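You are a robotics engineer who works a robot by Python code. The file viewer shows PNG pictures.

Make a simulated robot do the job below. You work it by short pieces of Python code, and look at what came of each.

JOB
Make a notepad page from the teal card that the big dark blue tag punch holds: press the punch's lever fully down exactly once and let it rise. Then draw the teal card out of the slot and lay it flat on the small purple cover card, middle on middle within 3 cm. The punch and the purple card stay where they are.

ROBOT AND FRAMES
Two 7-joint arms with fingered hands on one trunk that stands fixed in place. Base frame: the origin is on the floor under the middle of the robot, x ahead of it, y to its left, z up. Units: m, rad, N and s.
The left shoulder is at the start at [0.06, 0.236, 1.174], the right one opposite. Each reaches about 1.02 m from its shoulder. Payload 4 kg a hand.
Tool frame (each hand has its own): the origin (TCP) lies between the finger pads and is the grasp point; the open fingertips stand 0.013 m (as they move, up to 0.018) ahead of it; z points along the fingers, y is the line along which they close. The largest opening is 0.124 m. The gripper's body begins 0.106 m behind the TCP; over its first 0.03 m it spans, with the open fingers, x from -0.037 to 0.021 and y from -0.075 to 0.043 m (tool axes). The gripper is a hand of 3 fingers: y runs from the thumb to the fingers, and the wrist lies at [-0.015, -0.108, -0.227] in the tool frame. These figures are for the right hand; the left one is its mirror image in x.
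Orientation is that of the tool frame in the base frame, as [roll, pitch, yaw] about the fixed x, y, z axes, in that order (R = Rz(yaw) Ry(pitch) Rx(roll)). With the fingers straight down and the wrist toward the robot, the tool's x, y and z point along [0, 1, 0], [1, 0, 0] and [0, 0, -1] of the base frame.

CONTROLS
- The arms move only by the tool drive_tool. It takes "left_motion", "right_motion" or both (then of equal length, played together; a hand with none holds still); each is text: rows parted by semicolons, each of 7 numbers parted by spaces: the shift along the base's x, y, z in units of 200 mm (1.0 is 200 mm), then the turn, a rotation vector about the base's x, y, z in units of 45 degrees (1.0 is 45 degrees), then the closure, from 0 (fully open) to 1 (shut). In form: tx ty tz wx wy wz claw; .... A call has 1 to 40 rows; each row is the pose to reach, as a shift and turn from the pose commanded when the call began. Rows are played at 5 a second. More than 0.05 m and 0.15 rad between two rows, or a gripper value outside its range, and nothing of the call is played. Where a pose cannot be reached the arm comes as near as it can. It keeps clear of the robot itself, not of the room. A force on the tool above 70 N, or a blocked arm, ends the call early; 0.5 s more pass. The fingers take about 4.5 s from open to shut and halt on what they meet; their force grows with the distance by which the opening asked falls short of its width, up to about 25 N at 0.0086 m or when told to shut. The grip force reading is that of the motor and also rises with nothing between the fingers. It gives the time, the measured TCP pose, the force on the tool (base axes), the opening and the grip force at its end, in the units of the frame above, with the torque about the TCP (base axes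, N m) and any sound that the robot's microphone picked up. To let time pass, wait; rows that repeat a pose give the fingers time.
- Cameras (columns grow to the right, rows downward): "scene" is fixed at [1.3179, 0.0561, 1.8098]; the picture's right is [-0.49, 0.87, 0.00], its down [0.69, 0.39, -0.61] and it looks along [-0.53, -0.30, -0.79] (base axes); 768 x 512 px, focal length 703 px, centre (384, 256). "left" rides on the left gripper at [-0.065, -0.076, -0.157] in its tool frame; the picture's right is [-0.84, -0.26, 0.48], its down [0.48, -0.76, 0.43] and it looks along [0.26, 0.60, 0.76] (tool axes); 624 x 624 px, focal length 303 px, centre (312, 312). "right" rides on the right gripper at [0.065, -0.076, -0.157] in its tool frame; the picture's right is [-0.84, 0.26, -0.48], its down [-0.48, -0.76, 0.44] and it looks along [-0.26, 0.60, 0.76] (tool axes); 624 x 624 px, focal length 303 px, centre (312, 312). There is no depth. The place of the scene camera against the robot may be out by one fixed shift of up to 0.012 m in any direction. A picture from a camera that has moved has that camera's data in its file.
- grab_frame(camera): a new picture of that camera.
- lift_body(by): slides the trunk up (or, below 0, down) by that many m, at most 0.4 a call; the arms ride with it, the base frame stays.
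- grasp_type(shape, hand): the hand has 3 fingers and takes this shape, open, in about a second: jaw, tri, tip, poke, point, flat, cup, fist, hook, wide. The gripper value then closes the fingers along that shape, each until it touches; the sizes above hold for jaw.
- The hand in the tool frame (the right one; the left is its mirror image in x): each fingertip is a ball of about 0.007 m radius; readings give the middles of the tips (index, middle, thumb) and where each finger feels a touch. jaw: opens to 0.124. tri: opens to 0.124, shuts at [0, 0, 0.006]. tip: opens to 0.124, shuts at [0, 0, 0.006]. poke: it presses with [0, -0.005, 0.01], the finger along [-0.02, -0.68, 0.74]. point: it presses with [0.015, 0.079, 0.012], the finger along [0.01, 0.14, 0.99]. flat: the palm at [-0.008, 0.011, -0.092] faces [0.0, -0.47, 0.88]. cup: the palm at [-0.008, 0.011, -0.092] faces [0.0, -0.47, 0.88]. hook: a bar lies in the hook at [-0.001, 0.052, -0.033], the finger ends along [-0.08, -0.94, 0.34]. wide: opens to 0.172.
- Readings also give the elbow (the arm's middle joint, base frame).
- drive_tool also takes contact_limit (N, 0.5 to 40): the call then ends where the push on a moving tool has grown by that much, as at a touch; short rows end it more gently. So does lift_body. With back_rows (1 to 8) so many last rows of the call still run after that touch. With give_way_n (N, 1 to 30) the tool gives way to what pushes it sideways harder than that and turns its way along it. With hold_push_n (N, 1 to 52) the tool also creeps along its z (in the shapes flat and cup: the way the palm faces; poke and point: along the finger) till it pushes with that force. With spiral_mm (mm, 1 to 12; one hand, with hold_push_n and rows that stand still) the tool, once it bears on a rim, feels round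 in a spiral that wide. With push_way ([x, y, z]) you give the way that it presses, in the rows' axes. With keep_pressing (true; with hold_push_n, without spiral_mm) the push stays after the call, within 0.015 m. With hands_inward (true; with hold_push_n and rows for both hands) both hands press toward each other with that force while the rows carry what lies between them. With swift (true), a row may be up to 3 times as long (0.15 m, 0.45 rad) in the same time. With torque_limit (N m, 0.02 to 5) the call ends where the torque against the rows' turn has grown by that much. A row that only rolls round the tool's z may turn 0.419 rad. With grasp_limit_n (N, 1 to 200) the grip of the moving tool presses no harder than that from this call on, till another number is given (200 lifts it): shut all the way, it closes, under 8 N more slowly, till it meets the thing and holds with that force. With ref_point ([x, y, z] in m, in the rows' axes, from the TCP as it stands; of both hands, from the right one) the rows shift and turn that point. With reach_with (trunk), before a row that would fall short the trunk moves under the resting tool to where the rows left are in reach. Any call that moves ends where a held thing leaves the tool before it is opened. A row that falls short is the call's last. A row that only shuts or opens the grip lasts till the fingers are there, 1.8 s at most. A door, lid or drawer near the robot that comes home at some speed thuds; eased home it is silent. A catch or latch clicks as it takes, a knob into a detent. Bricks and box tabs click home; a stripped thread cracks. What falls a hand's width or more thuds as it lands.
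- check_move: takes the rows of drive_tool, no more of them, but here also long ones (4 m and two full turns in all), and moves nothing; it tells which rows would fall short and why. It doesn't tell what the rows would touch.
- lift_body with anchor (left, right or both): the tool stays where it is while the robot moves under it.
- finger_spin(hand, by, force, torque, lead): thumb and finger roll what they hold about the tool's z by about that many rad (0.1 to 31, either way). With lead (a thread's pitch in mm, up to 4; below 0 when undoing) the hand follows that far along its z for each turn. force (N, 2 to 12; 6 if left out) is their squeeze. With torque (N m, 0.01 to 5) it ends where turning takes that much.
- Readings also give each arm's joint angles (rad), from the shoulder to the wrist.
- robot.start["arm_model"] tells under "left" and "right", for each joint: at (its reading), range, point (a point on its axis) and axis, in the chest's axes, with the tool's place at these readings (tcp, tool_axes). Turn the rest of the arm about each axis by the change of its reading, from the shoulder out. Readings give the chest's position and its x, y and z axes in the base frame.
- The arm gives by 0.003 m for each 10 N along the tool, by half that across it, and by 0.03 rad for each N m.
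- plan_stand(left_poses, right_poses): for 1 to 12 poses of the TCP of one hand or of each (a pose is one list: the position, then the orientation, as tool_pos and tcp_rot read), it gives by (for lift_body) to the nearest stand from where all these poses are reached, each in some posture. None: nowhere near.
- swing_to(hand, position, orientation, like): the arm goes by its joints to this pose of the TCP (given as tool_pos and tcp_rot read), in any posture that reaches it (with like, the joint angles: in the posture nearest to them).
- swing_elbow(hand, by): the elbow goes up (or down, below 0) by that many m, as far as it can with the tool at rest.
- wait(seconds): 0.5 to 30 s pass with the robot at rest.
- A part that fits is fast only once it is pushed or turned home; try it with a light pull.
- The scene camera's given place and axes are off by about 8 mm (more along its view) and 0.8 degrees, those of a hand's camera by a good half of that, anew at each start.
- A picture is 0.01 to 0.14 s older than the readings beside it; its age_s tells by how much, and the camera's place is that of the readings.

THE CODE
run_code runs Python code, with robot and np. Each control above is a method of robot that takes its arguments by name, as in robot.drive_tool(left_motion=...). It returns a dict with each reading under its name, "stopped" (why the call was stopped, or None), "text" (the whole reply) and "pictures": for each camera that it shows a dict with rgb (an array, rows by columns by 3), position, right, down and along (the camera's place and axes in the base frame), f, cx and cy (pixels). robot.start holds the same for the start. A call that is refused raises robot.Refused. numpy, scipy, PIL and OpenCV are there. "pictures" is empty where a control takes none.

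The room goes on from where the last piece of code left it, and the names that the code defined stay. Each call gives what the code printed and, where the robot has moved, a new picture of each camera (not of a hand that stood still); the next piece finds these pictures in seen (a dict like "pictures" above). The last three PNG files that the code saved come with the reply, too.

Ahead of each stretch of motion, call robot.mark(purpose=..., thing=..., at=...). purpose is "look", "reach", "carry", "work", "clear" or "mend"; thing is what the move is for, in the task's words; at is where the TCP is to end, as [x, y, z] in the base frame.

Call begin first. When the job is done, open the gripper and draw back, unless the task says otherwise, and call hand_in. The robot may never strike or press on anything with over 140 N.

Request:
begin()

```text
The code runs in /workdir/runs/start0.
t: 0.0
left_tool_pos: [0.7072, -0.0037, 1.0374]
left_tcp_rot: [-3.141, -0.001, 1.571]
left_force: [0.5, 1.0, -0.1]
left_torque: [0.0, -0.01, 0.02]
left_width: 0.1238
left_grasp_force: 0.2
left_shape: jaw
left_fingertips: [[-0.0072, 0.0688, 0.0038], [0.009, 0.069, 0.0053], [0.0004, -0.0692, 0.0026]]
left_joint angles: [-0.744, 0.836, -0.469, 1.616, -0.674, 0.349, 0.972]
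left_elbow: [0.3108, 0.1256, 1.472]
right_tool_pos: [0.5462, -0.461, 1.0201]
right_tcp_rot: [-3.139, 0.0, 1.571]
right_force: [0.0, 0.0, 0.4]
right_torque: [-0.01, 0.02, -0.01]
right_width: 0.124
right_grasp_force: 0.0
right_shape: jaw
right_fingertips: [[0.0079, 0.0692, 0.0053], [-0.0091, 0.069, 0.0052], [0.0, -0.0692, 0.002]]
right_joint angles: [0.588, 0.23, 0.115, 2.098, 0.145, 0.093, -0.745]
right_elbow: [0.1723, -0.4305, 1.5059]
trunk travel left (down, up): [-0.537, 0.053]
chest position: [0.0016, -0.0015, 1.1735]
chest axes: [[1.0, -0.0002, -0.002], [0.0002, 1.0, 0.0012], [0.002, -0.0012, 1.0]]
at 0 s; pictures: scene, right, left
```

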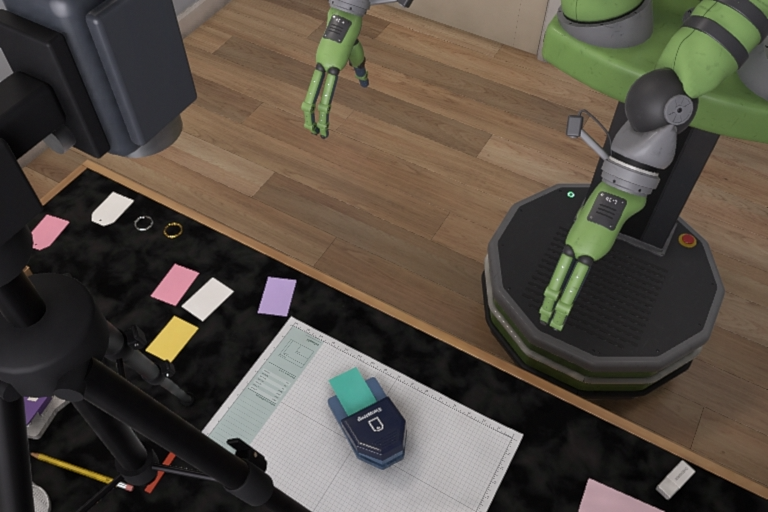

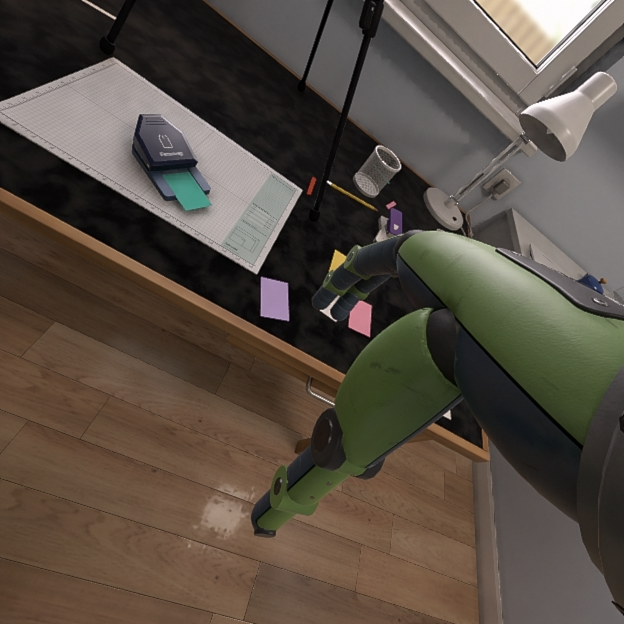

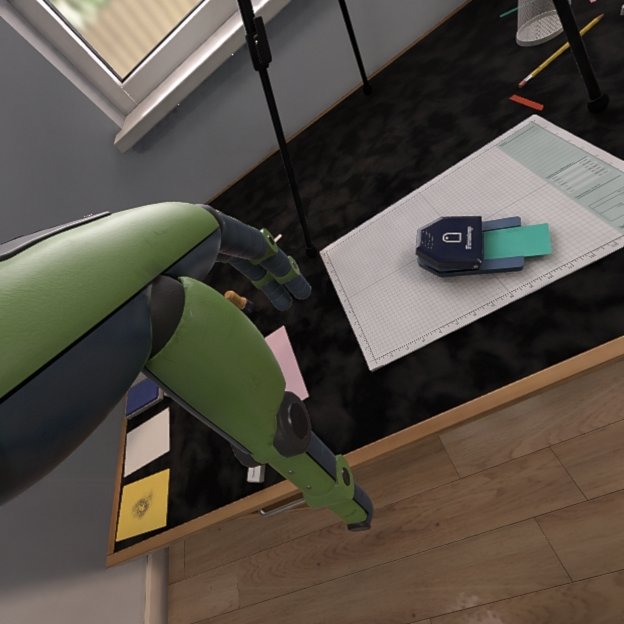

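```python
from PIL import Image
import pickle
S=robot.start
print(S.keys())
P0=S['pictures']
for k,p in P0.items():
    print(k,{a:(np.round(b,4) if a!='rgb' else b.shape) for a,b in p.items()})
    Image.fromarray(p['rgb']).save(f'{k}0.png')
def crop(p,box,s,name):
    im=Image.fromarray(p['rgb']).crop(box)
    im=im.resize((im.width*s,im.height*s),Image.LANCZOS); im.save(name)
crop(P0['scene'],(310,350,430,480),8,'c_s.png')
crop(P0['left'],(405,195,565,295),6,'c_l.png')
crop(P0['right'],(115,100,235,220),8,'c_r.png')
print(S['arm_model'])
```

```text
dict_keys(['stopped', 'text', 't', 'left_tool_pos', 'left_tcp_rot', 'left_force', 'left_torque', 'left_width', 'left_grasp_force', 'left_shape', 'left_fingertips', 'left_joint angles', 'left_elbow', 'right_tool_pos', 'right_tcp_rot', 'right_force', 'right_torque', 'right_width', 'right_grasp_force', 'right_shape', 'right_fingertips', 'right_joint angles', 'right_elbow', 'trunk travel left (down, up)', 'chest position', 'chest axes', 'pictures', 'arm_model'])
scene {'position': array([1.3179, 0.0561, 1.8098]), 'right': array([-0.4924,  0.8704,  0.    ]), 'down': array([ 0.6913,  0.3911, -0.6076]), 'along': array([-0.5288, -0.2991, -0.7943]), 'f': np.float64(703.4), 'cx': np.float64(384.0), 'cy': np.float64(256.0), 'age_s': np.float64(0.033), 'rgb': (512, 768, 3)}
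right {'position': array([ 0.4692, -0.3944,  1.1779]), 'right': array([ 0.2564, -0.8376,  0.4825]), 'down': array([-0.7604, -0.483 , -0.4343]), 'along': array([ 0.5967, -0.2555, -0.7606]), 'f': np.float64(303.1), 'cx': np.float64(312.0), 'cy': np.float64(312.0), 'age_s': np.float64(0.041), 'rgb': (624, 624, 3)}
left {'position': array([ 0.6325, -0.0704,  1.1932]), 'right': array([-0.2572, -0.8359, -0.4849]), 'down': array([-0.7601,  0.4848, -0.4327]), 'along': array([ 0.5968,  0.2572, -0.7601]), 'f': np.float64(303.1), 'cx': np.float64(312.0), 'cy': np.float64(312.0), 'age_s': np.float64(0.033), 'rgb': (624, 624, 3)}
{'left': {'at': [-0.74299, 0.83584, -0.46897, 1.6167, -0.67335, 0.34924, 0.9718], 'range': [[-2.25147, 2.25147], [-1.46608, 2.05949], [-2.56563, 2.56563], [0.03491, 2.56563], [-2.86234, 2.86234], [-2.00713, 2.00713], [-3.00197, 3.00197]], 'point': [[0.058, 0.1778, -0.1615], [0.0577, 0.237, 0.0001], [0.1226, 0.2083, 0.0959], [0.3036, 0.1298, 0.2961], [0.4121, 0.0861, 0.2515], [0.5944, 0.0145, 0.092], [0.6367, 0.0144, 0.0363]], 'axis': [[-0.0019, 0.3441, 0.939], [0.677, 0.6915, -0.252], [-0.5447, 0.2406, -0.8034], [0.3802, 0.9247, 0.0191], [-0.7217, 0.2837, 0.6314], [0.658, 0.5645, 0.4984], [-0.6045, 0.0014, 0.7966]], 'slides': [False, False, False, False, False, False, False], 'tcp': [0.7027, -0.001, -0.1343], 'tool_axes': [[0.0001, 1.0, -0.0016], [1.0, -0.0001, 0.0034], [0.0034, -0.0016, -1.0]]}, 'right': {'at': [0.58905, 0.23108, 0.11467, 2.09823, 0.14556, 0.09233, -0.74508], 'range': [[-2.25147, 2.25147], [-1.46608, 2.05949], [-2.56563, 2.56563], [0.03491, 2.56563], [-2.86234, 2.86234], [-2.00713, 2.00713], [-3.00197, 3.00197]], 'point': [[0.058, -0.1753, -0.161], [0.0577, -0.2341, 0.0007], [0.0802, -0.2881, 0.1047], [0.1668, -0.4272, 0.333], [0.2682, -0.4568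, 0.266], [0.4338, -0.473, 0.0759], [0.4761, -0.4732, 0.0201]], 'axis': [[0.0019, 0.3417, -0.9398], [0.555, 0.7814, 0.2853], [0.1887, -0.4522, 0.8717], [0.4586, 0.8255, 0.329], [0.6554, -0.0641, -0.7526], [0.5408, 0.7354, 0.4083], [0.604, -0.0017, -0.797]], 'slides': [False, False, False, False, False, False, False], 'tcp': [0.542, -0.4584, -0.1506], 'tool_axes': [[0.0006, 1.0, -0.0017], [1.0, -0.0006, 0.0028], [0.0028, -0.0017, -1.0]]}}
at 0 s; pictures: c_s.png, c_l.png, c_r.png
```

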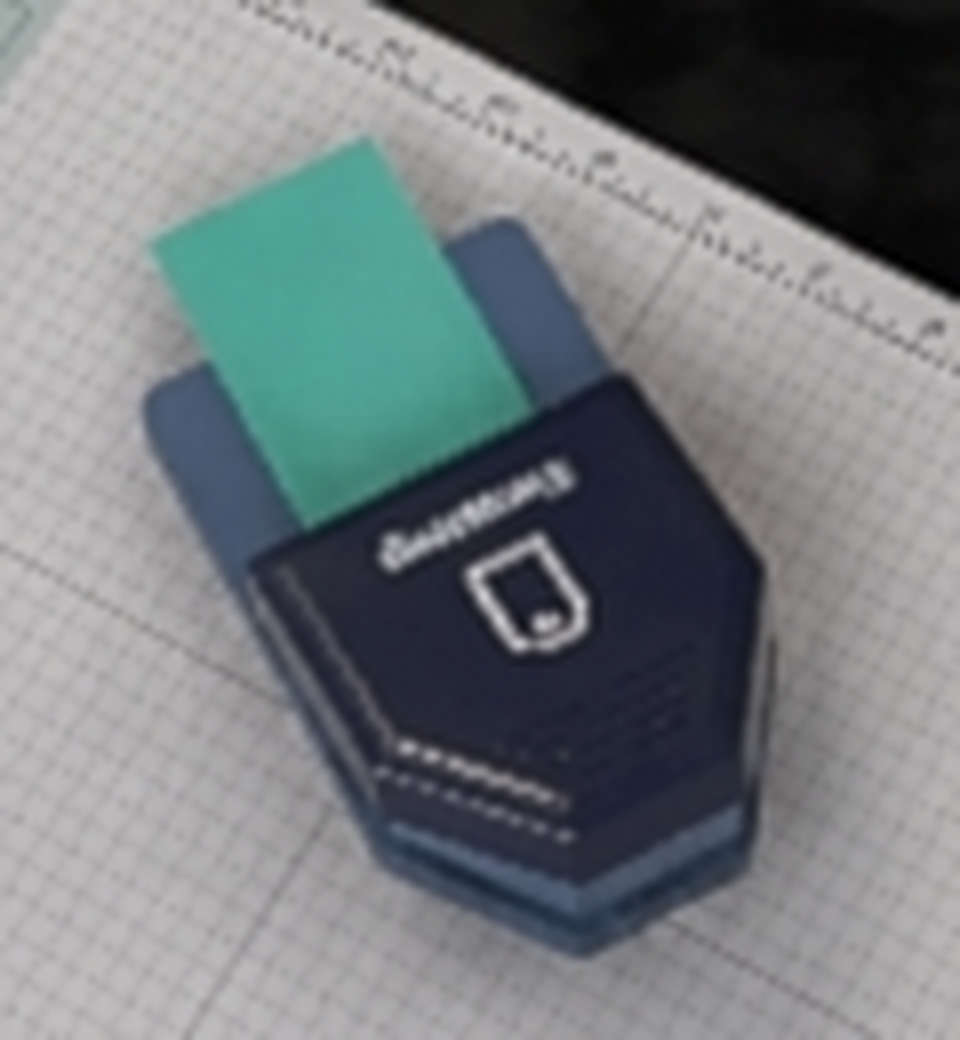

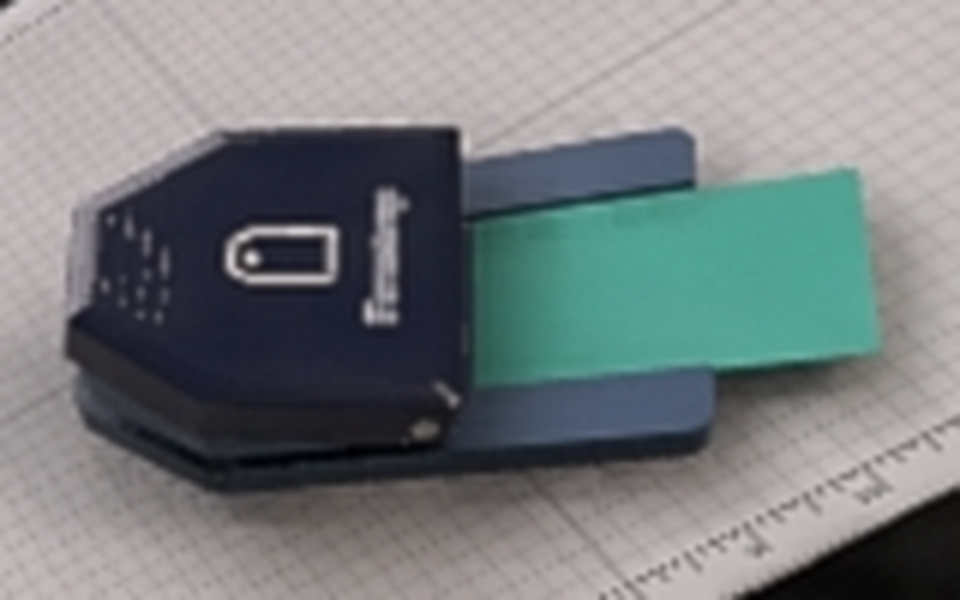

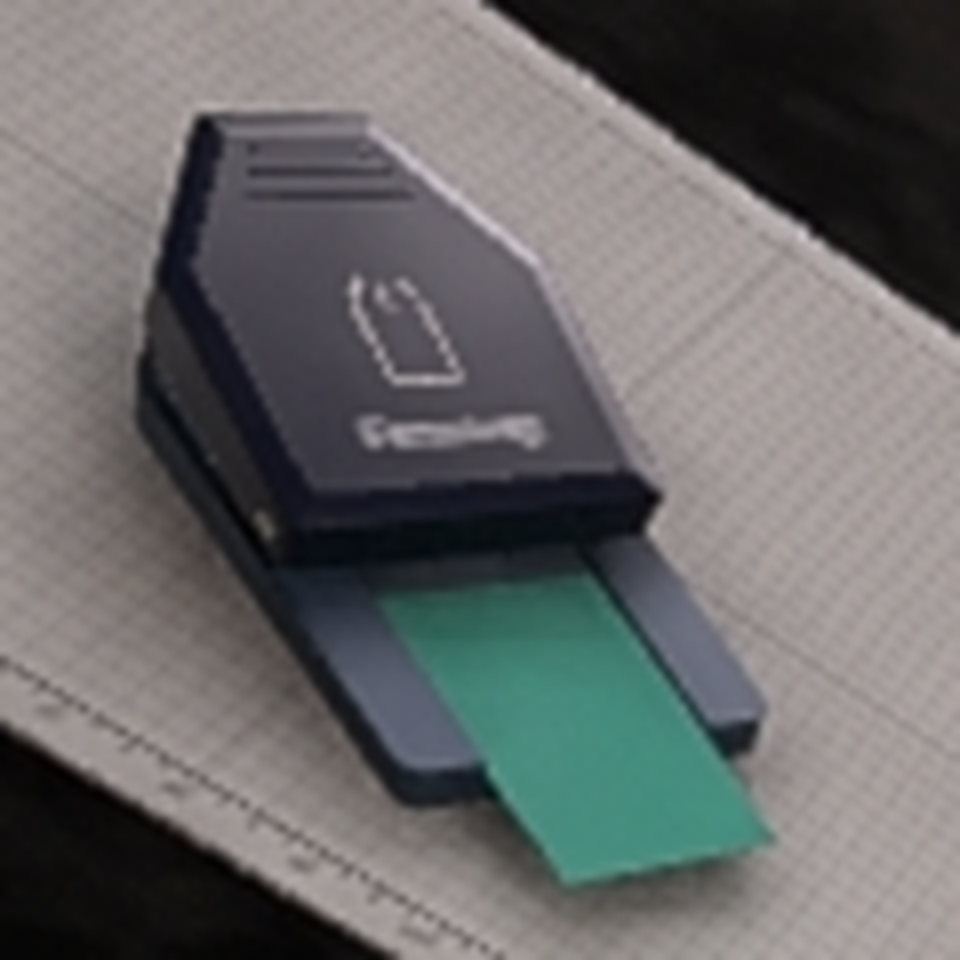

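```python
def ray(p,uv):
    d=np.array(p['along'])+np.array(p['right'])*(uv[0]-p['cx'])/p['f']+np.array(p['down'])*(uv[1]-p['cy'])/p['f']
    return np.array(p['position']),d/np.linalg.norm(d)
def proj(p,X):
    v=np.array(X)-np.array(p['position']); z=v@np.array(p['along'])
    return np.array([p['cx']+p['f']*(v@np.array(p['right']))/z,p['cy']+p['f']*(v@np.array(p['down']))/z])
def tri(obs):
    A=np.zeros((3,3));b=np.zeros(3)
    for p,uv in obs:
        o,d=ray(p,uv);M=np.eye(3)-np.outer(d,d);A+=M;b+=M@o
    X=np.linalg.solve(A,b)
    return X,[np.round(proj(p,X)-uv,1) for p,uv in obs]
def onz(p,uv,z):
    o,d=ray(p,uv);return o+d*(z-o[2])/d[2]
sc,L,Rr=P0['scene'],P0['left'],P0['right']
fs=lambda x,y:(310+x/8,350+y/8)
fl=lambda x,y:(405+x/6,195+y/6)
fr=lambda x,y:(115+x/8,100+y/8)
pts={'cardA':(fs(370,136),fl(880,352),fr(562,886)),
'cardB':(fs(149,246),fl(859,168),fr(777,842)),
'hole':(fs(545,623),fl(253,258),fr(385,298)),
'iconA':(fs(545,537),fl(337,280),fr(393,382)),
'iconB':(fs(468,573),fl(336,229),fr(461,380)),
'matNR':((293,317),None,(257,273)),
'matNL':((523,435),(371,371),None),
}
for k,v in pts.items():
    obs=[(p,np.array(uv)) for p,uv in zip((sc,L,Rr),v) if uv is not None]
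    X,e=tri(obs);print(k,np.round(X,4),e)
    if len(obs)==3: print('   LR',np.round(tri(obs[1:])[0],4),tri(obs[1:])[1])
crop(sc,(130,250,330,370),5,'c_s.png')
crop(Rr,(200,160,400,350),5,'c_r.png')
crop(L,(300,90,624,390),3,'c_l.png')
```

```text
cardA [ 0.8474 -0.2658  0.7657] [array([-1.3, -1.2]), array([-2.5,  3.4]), array([ 1.3, -0.9])]
   LR [ 0.8449 -0.267   0.7693] [array([0.2, 2.5]), array([ 1.6, -1.2])]
cardB [ 0.8917 -0.2923  0.7658] [array([-1.3, -1.2]), array([-2.3,  3.2]), array([ 1. , -0.9])]
   LR [ 0.8892 -0.2934  0.7691] [array([0.1, 2.3]), array([ 1.3, -1.1])]
hole [ 0.9349 -0.1732  0.7966] [array([-1.3, -1.1]), array([-1.8,  2.1]), array([ 0.8, -0.3])]
   LR [ 0.9315 -0.1749  0.8003] [array([0.1, 1.3]), array([ 0.9, -0.8])]
iconA [ 0.9184 -0.1843  0.793 ] [array([-2.2, -1.5]), array([-2.4,  2.8]), array([ 0.5, -0.6])]
   LR [ 0.915  -0.1867  0.797 ] [array([0.2, 1.6]), array([ 1.1, -0.9])]
iconB [ 0.9319 -0.1925  0.7927] [array([-1.5, -1.2]), array([-1.9,  2.7]), array([ 0.9, -0.7])]
   LR [ 0.9287 -0.1943  0.7963] [array([0.2, 1.9]), array([ 1.2, -1. ])]
matNR [ 0.8139 -0.4153  0.7557] [array([-0.6, -0.2]), array([-0.7, -0.1])]
matNL [0.8182 0.0217 0.7542] [array([-2.4, -0.5]), array([-2. ,  1.5])]
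at 0 s; pictures: c_s.png, c_r.png, c_l.png
```

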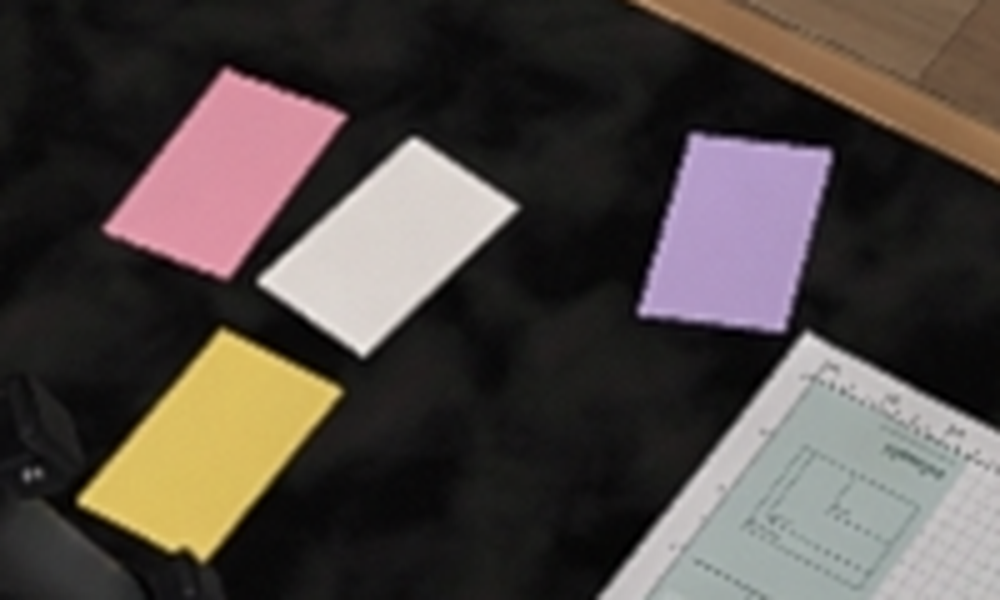

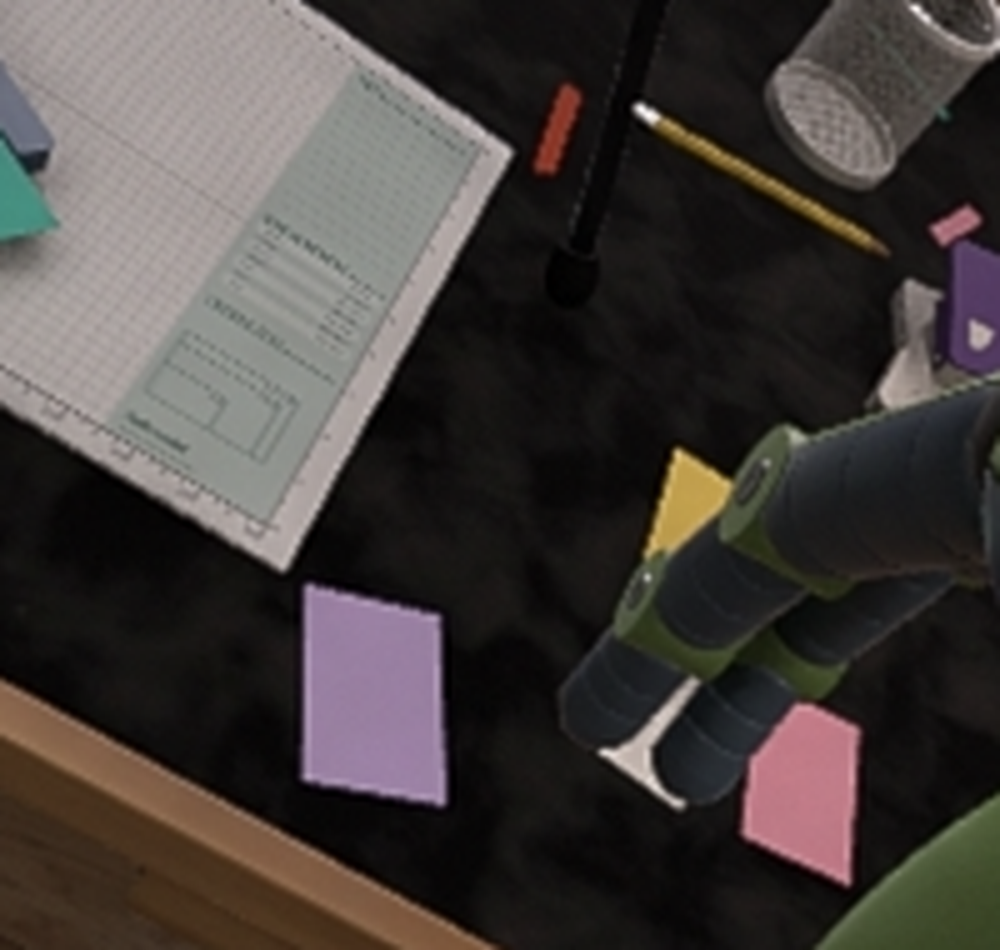

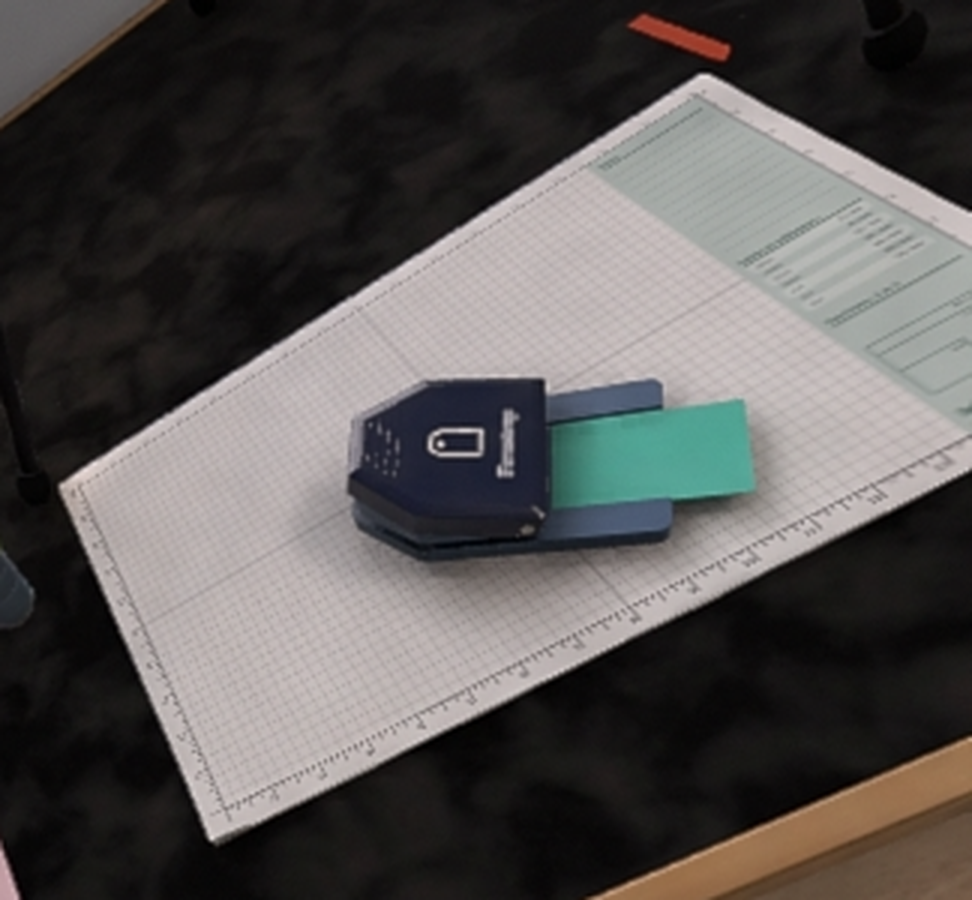

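```python
from scipy.spatial.transform import Rotation as Rot
from PIL import ImageDraw
def pose(r,h):
    return np.array(r[h+'_tool_pos']),Rot.from_euler('xyz',r[h+'_tcp_rot']).as_matrix()
def tips(r,h):
    p,R=pose(r,h);return [p+R@np.array(t) for t in r[h+'_fingertips']]
def sheet(items,name,half=20,s=8,cols=4):
    n=len(items);rows=(n+cols-1)//cols;W=2*half*s
    im=Image.new('RGB',(cols*W,rows*W))
    for i,(p,c,marks) in enumerate(items):
        x0,y0=int(round(c[0]))-half,int(round(c[1]))-half
        t=Image.fromarray(p['rgb']).crop((x0,y0,x0+2*half,y0+2*half)).resize((W,W),Image.BICUBIC)
        d=ImageDraw.Draw(t)
        for m in marks:
            u,v=(m[0]-x0)*s,(m[1]-y0)*s;r=m[2]*s if len(m)>2 else 3
            d.ellipse((u-r,v-r,u+r,v+r),outline=(255,0,0))
        d.text((3,3),f'{i} {x0},{y0}',fill=(255,255,0))
        im.paste(t,((i%cols)*W,(i//cols)*W))
    im.save(name)
def mk(p,X,r=0.007):
    uv=proj(p,X);z=(np.array(X)-p['position'])@p['along'];return (uv[0],uv[1],r*p['f']/z)
it=[]
for cam,h in((sc,'left'),(sc,'right'),(L,'left'),(Rr,'right')):
    T=tips(S,h);m=[mk(cam,t) for t in T]
    print(h,np.round(m,1))
    it.append((cam,(np.array(m[0][:2])+m[1][:2])/2,m));it.append((cam,m[2],m))
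sheet(it,'tips.png',half=30,s=6)
```

```text
left [[542.9 310.    5.3]
 [554.3 315.8   5.4]
 [584.5 240.1   5. ]]
right [[324.8 133.2   4.3]
 [316.1 129.6   4.2]
 [363.4  82.7   4. ]]
left [[299.4 296.8   9.5]
 [282.6 308.3   9.3]
 [353.5 520.4  15.1]]
right [[322.5 296.1   9.4]
 [341.  307.3   9.2]
 [271.3 514.5  14.8]]
at 0 s; pictures: tips.png
```

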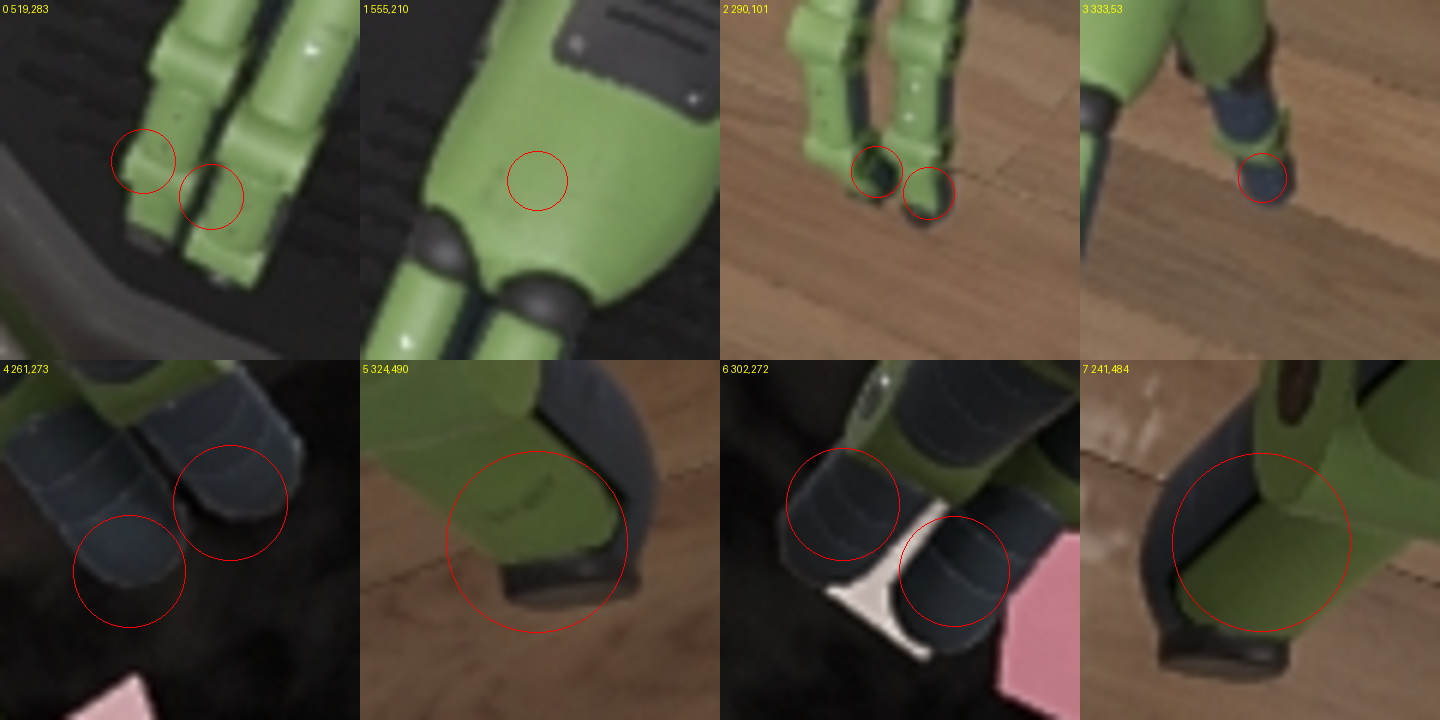

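```python
def avg(cam,n=6):
    ps=[robot.grab_frame(camera=cam)['pictures'][cam] for _ in range(n)]
    p=dict(ps[-1]);p['rgb']=np.mean([q['rgb'].astype(float) for q in ps],0).round().astype(np.uint8);return p
sc,L,Rr=avg('scene'),avg('left'),avg('right')
def gam(p,g=0.6):
    q=dict(p);q['rgb']=(255*(p['rgb']/255.)**g).astype(np.uint8);return q
it=[(sc,(292,316),[]),(sc,(523,435),[]),(sc,(202,431),[]),(sc,(160,475),[]),
(L,(371,371),[]),(L,(320,252),[]),(L,(534,114),[]),(L,(527,102),[]),
(Rr,(257,274),[]),(Rr,(302,190),[]),(Rr,(114,58),[]),(Rr,(311,186),[])]
sheet(it,'tips.png',half=20,s=8)
crop(gam(L),(405,195,565,295),8,'c_l.png')
crop(gam(sc),(310,350,430,480),8,'c_s.png')
```

```text
at 0 s; pictures: tips.png, c_l.png, c_s.png
```

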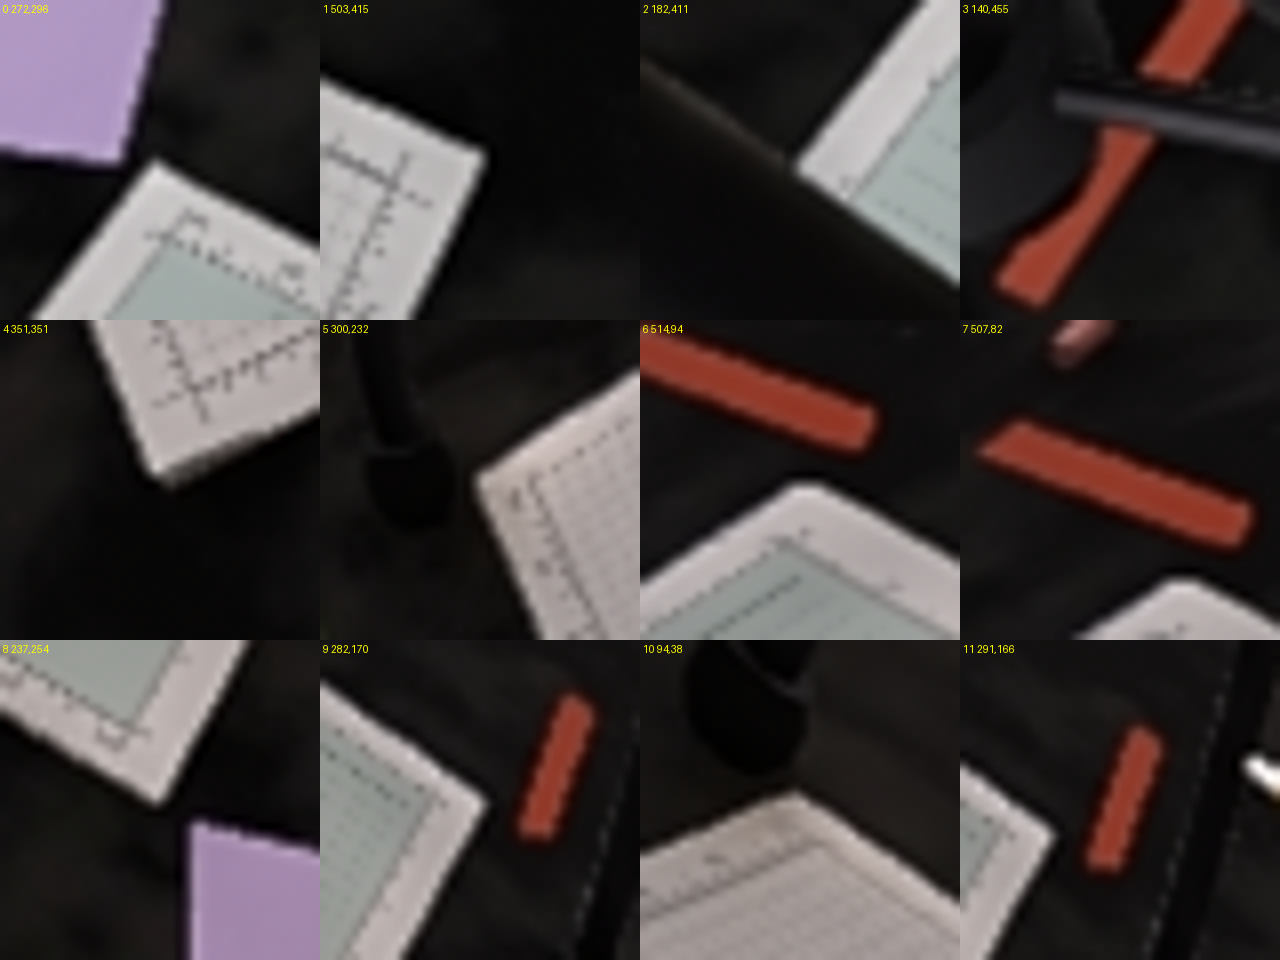

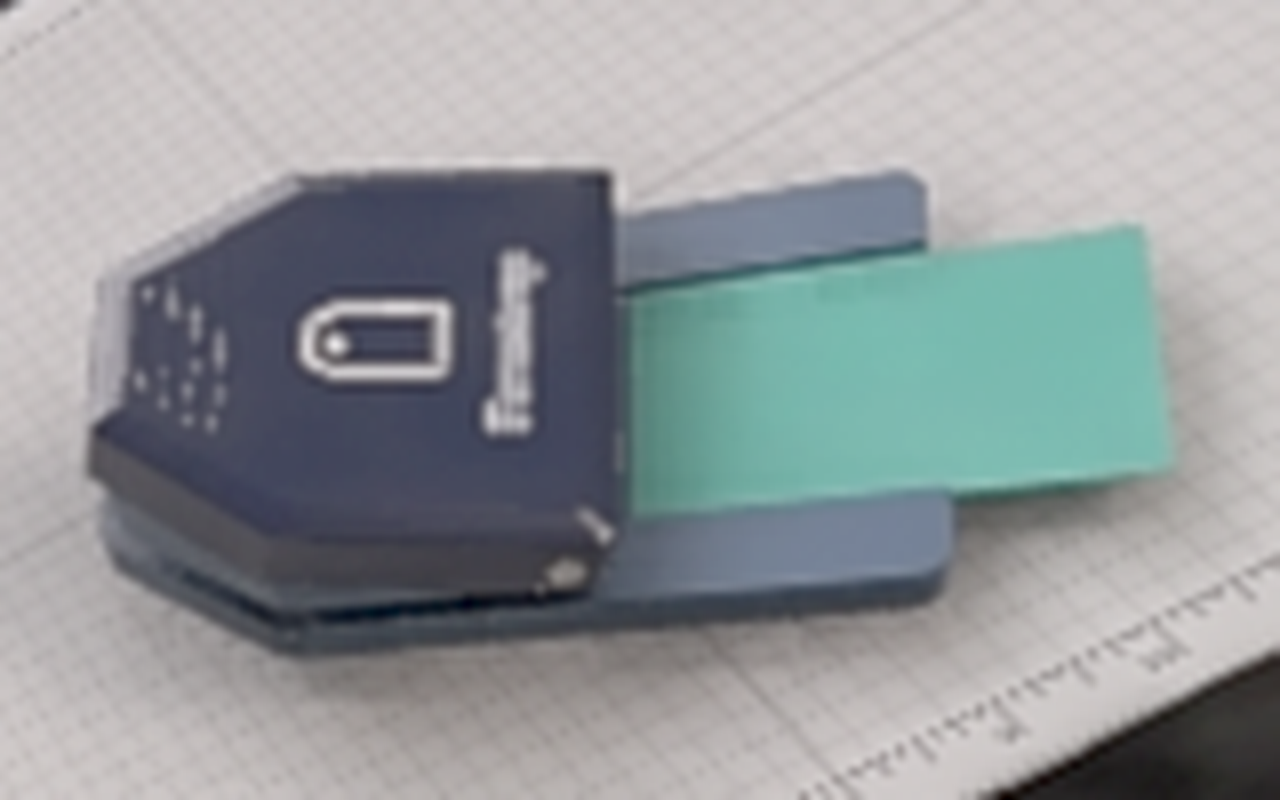

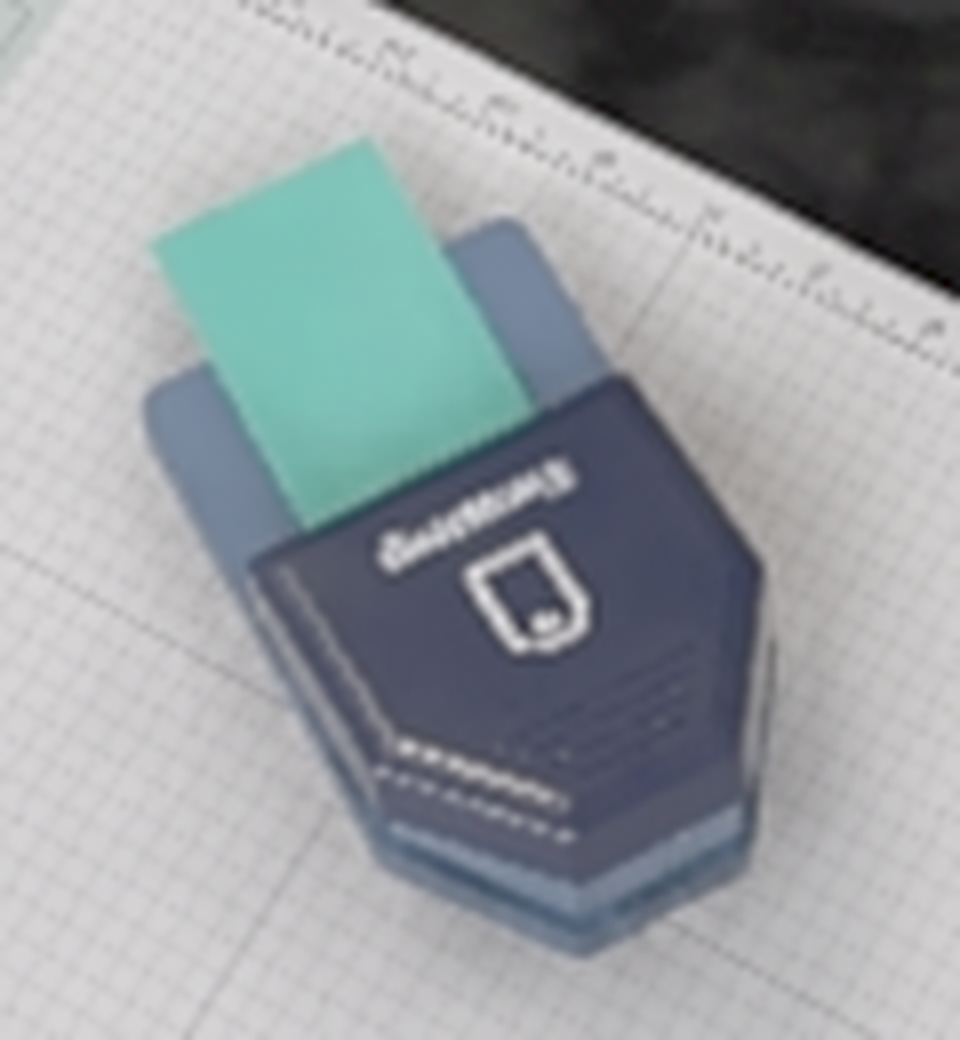

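```python
from scipy.optimize import least_squares
def cor(p,c):
    # c: 3 shift (camera axes), 3 rotvec (camera axes)
    A=np.array([p['right'],p['down'],p['along']]).T
    A2=A@Rot.from_rotvec(c[3:]).as_matrix()
    q=dict(p);q['position']=np.array(p['position'])+A@c[:3];q['right'],q['down'],q['along']=A2.T;return q
views={'s0':('scene',sc),'l0':('left',L),'r0':('right',Rr)}
g=lambda x0,y0,x,y,s=8:(x0+(x%320)/s,y0+(y%320)/s)
fl8=lambda x,y:(405+x/8,195+y/8)
fs5=lambda x,y:(130+x/5,250+y/5); fr5=lambda x,y:(200+x/5,160+y/5)
OBS={
'cardA':{'s0':fs(370,136),'l0':fl8(1174,468),'r0':fr(562,886)},
'cardB':{'s0':fs(149,246),'l0':fl8(1144,224),'r0':fr(777,842)},
'hole':{'s0':fs(545,623),'l0':fl8(337,345),'r0':fr(385,298)},
'iconA':{'s0':fs(543,539),'l0':fl8(446,373),'r0':fr(393,382)},
'iconB':{'s0':fs(469,574),'l0':fl8(446,304),'r0':fr(461,380)},
'matNR':{'s0':g(272,296,156,157),'r0':g(237,254,160,803)},
'matNL':{'s0':g(503,415,488,152),'l0':g(351,351,155,476)},
'matFL':{'l0':g(300,232,473,478),'r0':g(94,38,795,791)},
'matFR':{'l0':g(514,94,805,479),'r0':g(282,170,490,802)},
'gNL':{'s0':g(503,415,395,186),'l0':g(351,351,192,391)},
'gNR':{'s0':g(272,296,172,234),'r0':g(237,254,134,727)},
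'gFR':{'l0':g(514,94,790,541),'r0':g(282,170,435,797)},
'gFL':{'l0':g(300,232,531,483),'r0':g(94,38,818,845)},
'pur1':{'s0':fs5(786,334),'r0':fr5(305,583)},
'pur2':{'s0':fs5(638,318),'r0':fr5(441,615)},
'pur3':{'s0':fs5(690,131),'r0':fr5(447,807)},
'pur4':{'s0':fs5(834,149),'r0':fr5(302,780)},
}
PLANES={'mat':['matNR','matNL','matFL','matFR','gNL','gNR','gFR','gFL'],'tab':['pur1','pur2','pur3','pur4']}
TR=tips(S,'right');TL=tips(S,'left')
KNOWN=[('s0',TR[0],(290+(928-720)/6,101+199/6),1.0),('s0',TR[1],(290+(874-720)/6,101+177/6),1.0),('s0',TR[2],(333+(1268-1080)/6,53+182/6),1.0)]
def BA(OBS,PLANES,KNOWN,verbose=True):
    names=list(OBS);cams=['scene','left','right'];pl=list(PLANES)
    X0=[tri([(views[v][1],np.array(uv)) for v,uv in OBS[n].items()])[0] for n in names]
    x0=np.r_[np.zeros(18),np.ravel(X0),[0.755]*len(pl)]
    def res(x):
        C={c:x[6*i:6*i+6] for i,c in enumerate(cams)}
        V={v:cor(p,C[c]) for v,(c,p) in views.items()}
        X=dict(zip(names,x[18:18+3*len(names)].reshape(-1,3)));r=[]
        for n in names:
            for v,uv in OBS[n].items(): r+=list((proj(V[v],X[n])-uv)/0.4)
        for i,k in enumerate(pl):
            r+=[(X[n][2]-x[18+3*len(names)+i])/0.0002 for n in PLANES[k]]
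        for v,Xk,uv,s in KNOWN: r+=list((proj(V[v],Xk)-uv)/s)
        r+=list(C['scene']/np.r_[.007,.007,.01,.008,.008,.008])
        for c in('left','right'): r+=list(C[c]/np.r_[.003,.003,.004,.005,.005,.005])
        return np.array(r)
    s=least_squares(res,x0,x_scale=0.01,loss='soft_l1',f_scale=2);x=s.x
    cov=np.linalg.inv(s.jac.T@s.jac);sd=np.sqrt(np.diag(cov))
    C={c:x[6*i:6*i+6] for i,c in enumerate(cams)};X=dict(zip(names,x[18:18+3*len(names)].reshape(-1,3)))
    V={v:cor(p,C[c]) for v,(c,p) in views.items()}
    if verbose:
        for c in C: print(c,np.round(C[c],4))
        for i,n in enumerate(names): print(n,np.round(X[n],4),np.round(sd[18+3*i:21+3*i]*1000,1),{v:tuple(np.round(proj(V[v],X[n])-uv,1).tolist()) for v,uv in OBS[n].items()})
        print(dict(zip(pl,np.round(x[-len(pl):],4))),'cost',s.cost)
    return C,X,V
C,X,V=BA(OBS,PLANES,KNOWN)
vv=X['cardB']-X['cardA'];print('w',np.linalg.norm(vv));vv[2]=0;vv/=np.linalg.norm(vv);uu=np.array([-vv[1],vv[0],0]);E=(X['cardA']+X['cardB'])/2
print(E,uu,vv,np.degrees(np.arctan2(vv[1],vv[0])))
def loc(P): return np.round([(P-E)@uu,(P-E)@vv,P[2]],4)
def T(**k):
    P,e=tri([(V[v],np.array(uv)) for v,uv in k.items()]);return np.round(P,4),loc(P),e
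print('tipA',T(l0=fl8(128,408),r0=fr(222,135)))
print('tipB',T(l0=fl8(135,278),r0=fr(365,135),s0=fs(570,808)))
print('shA',T(l0=fl8(270,505),r0=fr(190,265)))
print('shB',T(l0=fl8(308,192),r0=fr(530,265),s0=fs(398,740)))
print('hA',T(l0=fl8(580,510),r0=fr(305,490)))
print('hB',T(s0=fs(287,568),r0=fr(625,470)))
print('pin',T(l0=fl8(566,573),r0=fr(264,523)))
print('baseA',T(l0=fl8(948,488),r0=fr(485,765),s0=fs(442,242)))
print('baseB',T(l0=fl8(926,238),r0=fr(708,727),s0=fs(210,358)))
print('hole',loc(X['hole']))
pc=np.mean([X['pur%d'%i] for i in(1,2,3,4)],0);print('purple',pc,X['pur1']-X['pur4'],X['pur2']-X['pur1'])
```

```text
scene [-0.0001 -0.0053  0.0122 -0.0016 -0.0015  0.0024]
left [-0.0022  0.0035 -0.      0.0064  0.0001  0.0054]
right [ 0.0032 -0.0005 -0.0008  0.0057 -0.0001 -0.0032]
cardA [ 0.8459 -0.2661  0.7701] [2.4 2.  3.7] {'s0': (-0.0, -0.1), 'l0': (-0.0, 0.2), 'r0': (0.3, -0.1)}
cardB [ 0.8897 -0.2924  0.7704] [2.6 2.  3.8] {'s0': (-0.1, -0.0), 'l0': (-0.0, 0.1), 'r0': (-0.0, -0.0)}
hole [ 0.9323 -0.1739  0.8018] [2.9 2.3 3.6] {'s0': (0.5, 0.1), 'l0': (-0.0, -0.4), 'r0': (0.1, 0.3)}
iconA [ 0.9164 -0.185   0.7978] [2.8 2.2 3.6] {'s0': (-0.4, -0.2), 'l0': (-0.2, 0.2), 'r0': (-0.1, 0.0)}
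iconB [ 0.9296 -0.1931  0.7979] [2.9 2.2 3.6] {'s0': (0.0, -0.0), 'l0': (0.0, 0.2), 'r0': (0.3, -0.2)}
matNR [ 0.8117 -0.4183  0.7626] [2.2 2.2 3.9] {'s0': (0.1, 0.1), 'r0': (0.1, 0.1)}
matNL [0.8161 0.0198 0.7626] [2.8 3.2 3.9] {'s0': (-0.2, 0.5), 'l0': (0.2, 0.5)}
matFL [1.1004 0.0196 0.7626] [4.8 3.6 3.9] {'l0': (-0.0, 0.0), 'r0': (0.0, 0.0)}
matFR [ 1.0983 -0.4188  0.7625] [4.2 2.8 3.9] {'l0': (0.2, -0.2), 'r0': (-0.3, -0.2)}
gNL [0.8297 0.0067 0.7625] [2.8 3.1 3.9] {'s0': (0.2, -0.4), 'l0': (-0.2, -0.4)}
gNR [ 0.8263 -0.405   0.7626] [2.3 2.2 3.9] {'s0': (-0.2, -0.0), 'r0': (-0.3, 0.0)}
gFR [ 1.0844 -0.4058  0.7626] [4.1 2.7 3.9] {'l0': (-0.1, 0.0), 'r0': (0.0, 0.1)}
gFL [1.0874 0.0058 0.7625] [4.7 3.5 3.9] {'l0': (0.1, -0.2), 'r0': (-0.2, -0.1)}
pur1 [ 0.8152 -0.4258  0.7591] [2.2 2.2 3.8] {'s0': (-0.1, -0.3), 'r0': (-0.1, -0.2)}
pur2 [ 0.8351 -0.4749  0.7591] [2.3 2.5 3.8] {'s0': (-0.0, -0.3), 'r0': (0.0, -0.3)}
pur3 [ 0.7607 -0.5044  0.7592] [2.1 2.5 3.8] {'s0': (0.3, 0.4), 'r0': (0.3, 0.3)}
pur4 [ 0.7416 -0.4548  0.7592] [2.  2.2 3.8] {'s0': (-0.1, 0.3), 'r0': (-0.1, 0.2)}
{'mat': np.float64(0.7626), 'tab': np.float64(0.7592)} cost 15.59397940560261
w 0.05111308529309307
[ 0.8678045  -0.27924134  0.77026169] [0.51356532 0.8580505  0.        ] [ 0.8580505  -0.51356532  0.        ] -30.90160737469954
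tipA (array([ 0.9359, -0.1361,  0.8115]), array([ 0.1578, -0.0151,  0.8115]), [array([0. , 0.1]), array([ 0. , -0.1])])
tipB (array([ 0.9642, -0.151 ,  0.8101]), array([0.1595, 0.0168, 0.8101]), [array([-0.5,  0.3]), array([0.5, 0.2]), array([ 0.2, -0.2])])
shA (array([ 0.9074, -0.1472,  0.8023]), array([ 0.1336, -0.0339,  0.8023]), [array([-0. , -0.1]), array([-0.1,  0. ])])
shB (array([ 0.9665, -0.1868,  0.8035]), array([0.13  , 0.0372, 0.8035]), [array([-0.4, -0.1]), array([-0.1,  0.2]), array([-0. , -0.1])])
hA (array([ 0.8801, -0.1881,  0.793 ]), array([ 0.0845, -0.0362,  0.793 ]), [array([-0., -0.]), array([-0.1, -0. ])])
hB (array([ 0.9428, -0.2251,  0.7908]), array([0.085 , 0.0365, 0.7908]), [array([0.5, 0.1]), array([0.4, 0.1])])
pin (array([ 0.8765, -0.1826,  0.7826]), array([ 0.0874, -0.0422,  0.7826]), [array([ 0., -0.]), array([-0.1, -0. ])])
baseA (array([ 0.861 , -0.2398,  0.7727]), array([ 0.0303, -0.0261,  0.7727]), [array([ 0.3, -0. ]), array([-0.1, -0.1]), array([0.1, 0.2])])
baseB (array([ 0.9064, -0.2668,  0.7736]), array([0.0305, 0.0267, 0.7736]), [array([0.5, 0.2]), array([ 0.1, -0.3]), array([0.1, 0.3])])
hole [0.1235 0.0012 0.8018]
purple [ 0.78817712 -0.46496926  0.75917239] [ 7.35843496e-02  2.89589967e-02 -7.01835201e-05] [ 1.99097802e-02 -4.90519384e-02 -6.02064523e-06]
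at 0 s; pictures: none, as the robot has not moved
```

```python
from scipy.spatial.transform import Slerp
R0=np.array([[0,1,0],[1,0,0],[0,0,-1.]]).T
def ori(yaw,tilt=0,roll=0):
    # yaw of tool y (deg), tilt: fingers swing forward, roll about horizontal forward axis
    return (Rot.from_euler('z',yaw,degrees=True)*Rot.from_euler('x',roll,degrees=True)*Rot.from_euler('y',-tilt,degrees=True)).as_matrix()@R0
def rows_txt(p0,Rb,seq):
    out=[]
    for p,R,c in seq:
        t=(np.array(p)-p0)/0.2;w=Rot.from_matrix(R@Rb.T).as_rotvec()/(np.pi/4)
        out.append(' '.join('%.5f'%a for a in (*t,*w,c)))
    return '; '.join(out)
p0,Rb=pose(S,'right')
press=E+0.147*uu;press[2]=0.8075
gp=E+0.012*uu;gp[2]=0.78
seq=[(press+[0,0,0.05],ori(0,33),0),(press+[0,0,-0.02],ori(0,33),0),(press+[0,0,0.06],ori(0,33),0),(gp+[0,0,0.05],ori(-31),0),(gp,ori(-31),0),(gp-0.1*uu,ori(-31),0)]
print(robot.check_move(right_motion=rows_txt(p0,Rb,seq))['text'])
pa=X['pur1']-X['pur4']+X['pur2']-X['pur3'];pa[2]=0;pa/=np.linalg.norm(pa);ya=np.degrees(np.arctan2(pa[1],pa[0]));print(ya)
pp=pc-0.04*pa;pp[2]=0.778
print(robot.check_move(right_motion=rows_txt(p0,Rb,seq+[(pp+[0,0,.02],ori(ya-90),0),(pp,ori(ya-90),0)]))['text'])
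# tripod legs
print('foot R',T(l0=(598,104),r0=(314,216))[0],'foot L',T(l0=(311,252),r0=(107,46))[0])
def plane(p,a,b):
    o,d1=ray(p,a);_,d2=ray(p,b);n=np.cross(d1,d2);return o,n/np.linalg.norm(n)
for la,lb,ra,rb in(((596,95),(560,2),(316,205),(367,30)),((310,243),(245,2),(110,36),(130,2))):
    d=np.cross(plane(V['l0'],la,lb)[1],plane(V['r0'],ra,rb)[1]);print(d/d[2])
```

```text
every row is in reach
right fingertips at the last pose, as now bent (base frame): [[0.885, -0.382, 0.776], [0.876, -0.397, 0.776], [0.762, -0.318, 0.779]]
21.55087069976608
every row is in reach
right fingertips at the last pose, as now bent (base frame): [[0.783, -0.54, 0.774], [0.767, -0.546, 0.774], [0.724, -0.414, 0.777]]
foot R [ 1.0312 -0.4661  0.7701] foot L [1.1025 0.0333 0.7726]
[0.26347571 0.31259621 1.        ]
[ 0.30925015 -0.36378874  1.        ]
at 0 s; pictures: scene
```

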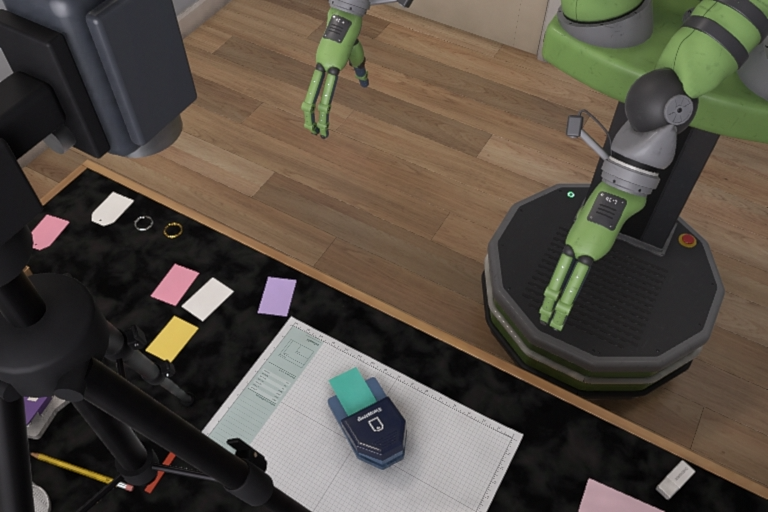

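```python
robot.mark(purpose='reach',thing="the tag punch's lever",at=[float(a) for a in press+[0,0,0.012]])
r=robot.grasp_type(shape='poke',hand='right');print(r['text'])
s1=avg('scene',3);r1=avg('right',3)
crop(s1,(270,0,430,160),6,'c_s.png')
```

```text
t: 1.6
left_tool_pos: [0.7071, -0.0035, 1.0378]
left_tcp_rot: [-3.14, -0.003, 1.571]
left_force: [0.1, 0.7, -0.6]
left_torque: [-0.01, 0.04, -0.01]
left_width: 0.1238
left_grasp_force: 0.1
left_shape: jaw
left_fingertips: [[-0.0072, 0.0688, 0.0038], [0.009, 0.069, 0.0053], [0.0004, -0.0692, 0.0026]]
left_joint angles: [-0.742, 0.836, -0.468, 1.616, -0.672, 0.353, 0.97]
left_elbow: [0.3108, 0.1256, 1.472]
right_tool_pos: [0.5461, -0.4606, 1.0197]
right_tcp_rot: [-3.139, -0.002, 1.571]
right_force: [-0.2, -0.6, 0.2]
right_torque: [-0.03, -0.02, 0.0]
right_width: 0.0001
right_grasp_force: 0.0
right_shape: poke
right_fingertips: [[-0.0002, 0.0087, 0.0083], [-0.0086, -0.0074, -0.052], [0.0104, 0.0106, -0.0449]]
right_joint angles: [0.588, 0.232, 0.115, 2.098, 0.145, 0.093, -0.744]
right_elbow: [0.1723, -0.4305, 1.5059]
trunk travel left (down, up): [-0.537, 0.053]
chest position: [0.0016, -0.0016, 1.1735]
chest axes: [[1.0, 0.0, -0.002], [0.0, 1.0, 0.0012], [0.002, -0.0012, 1.0]]
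at 2 s; pictures: scene, right, c_s.png
```

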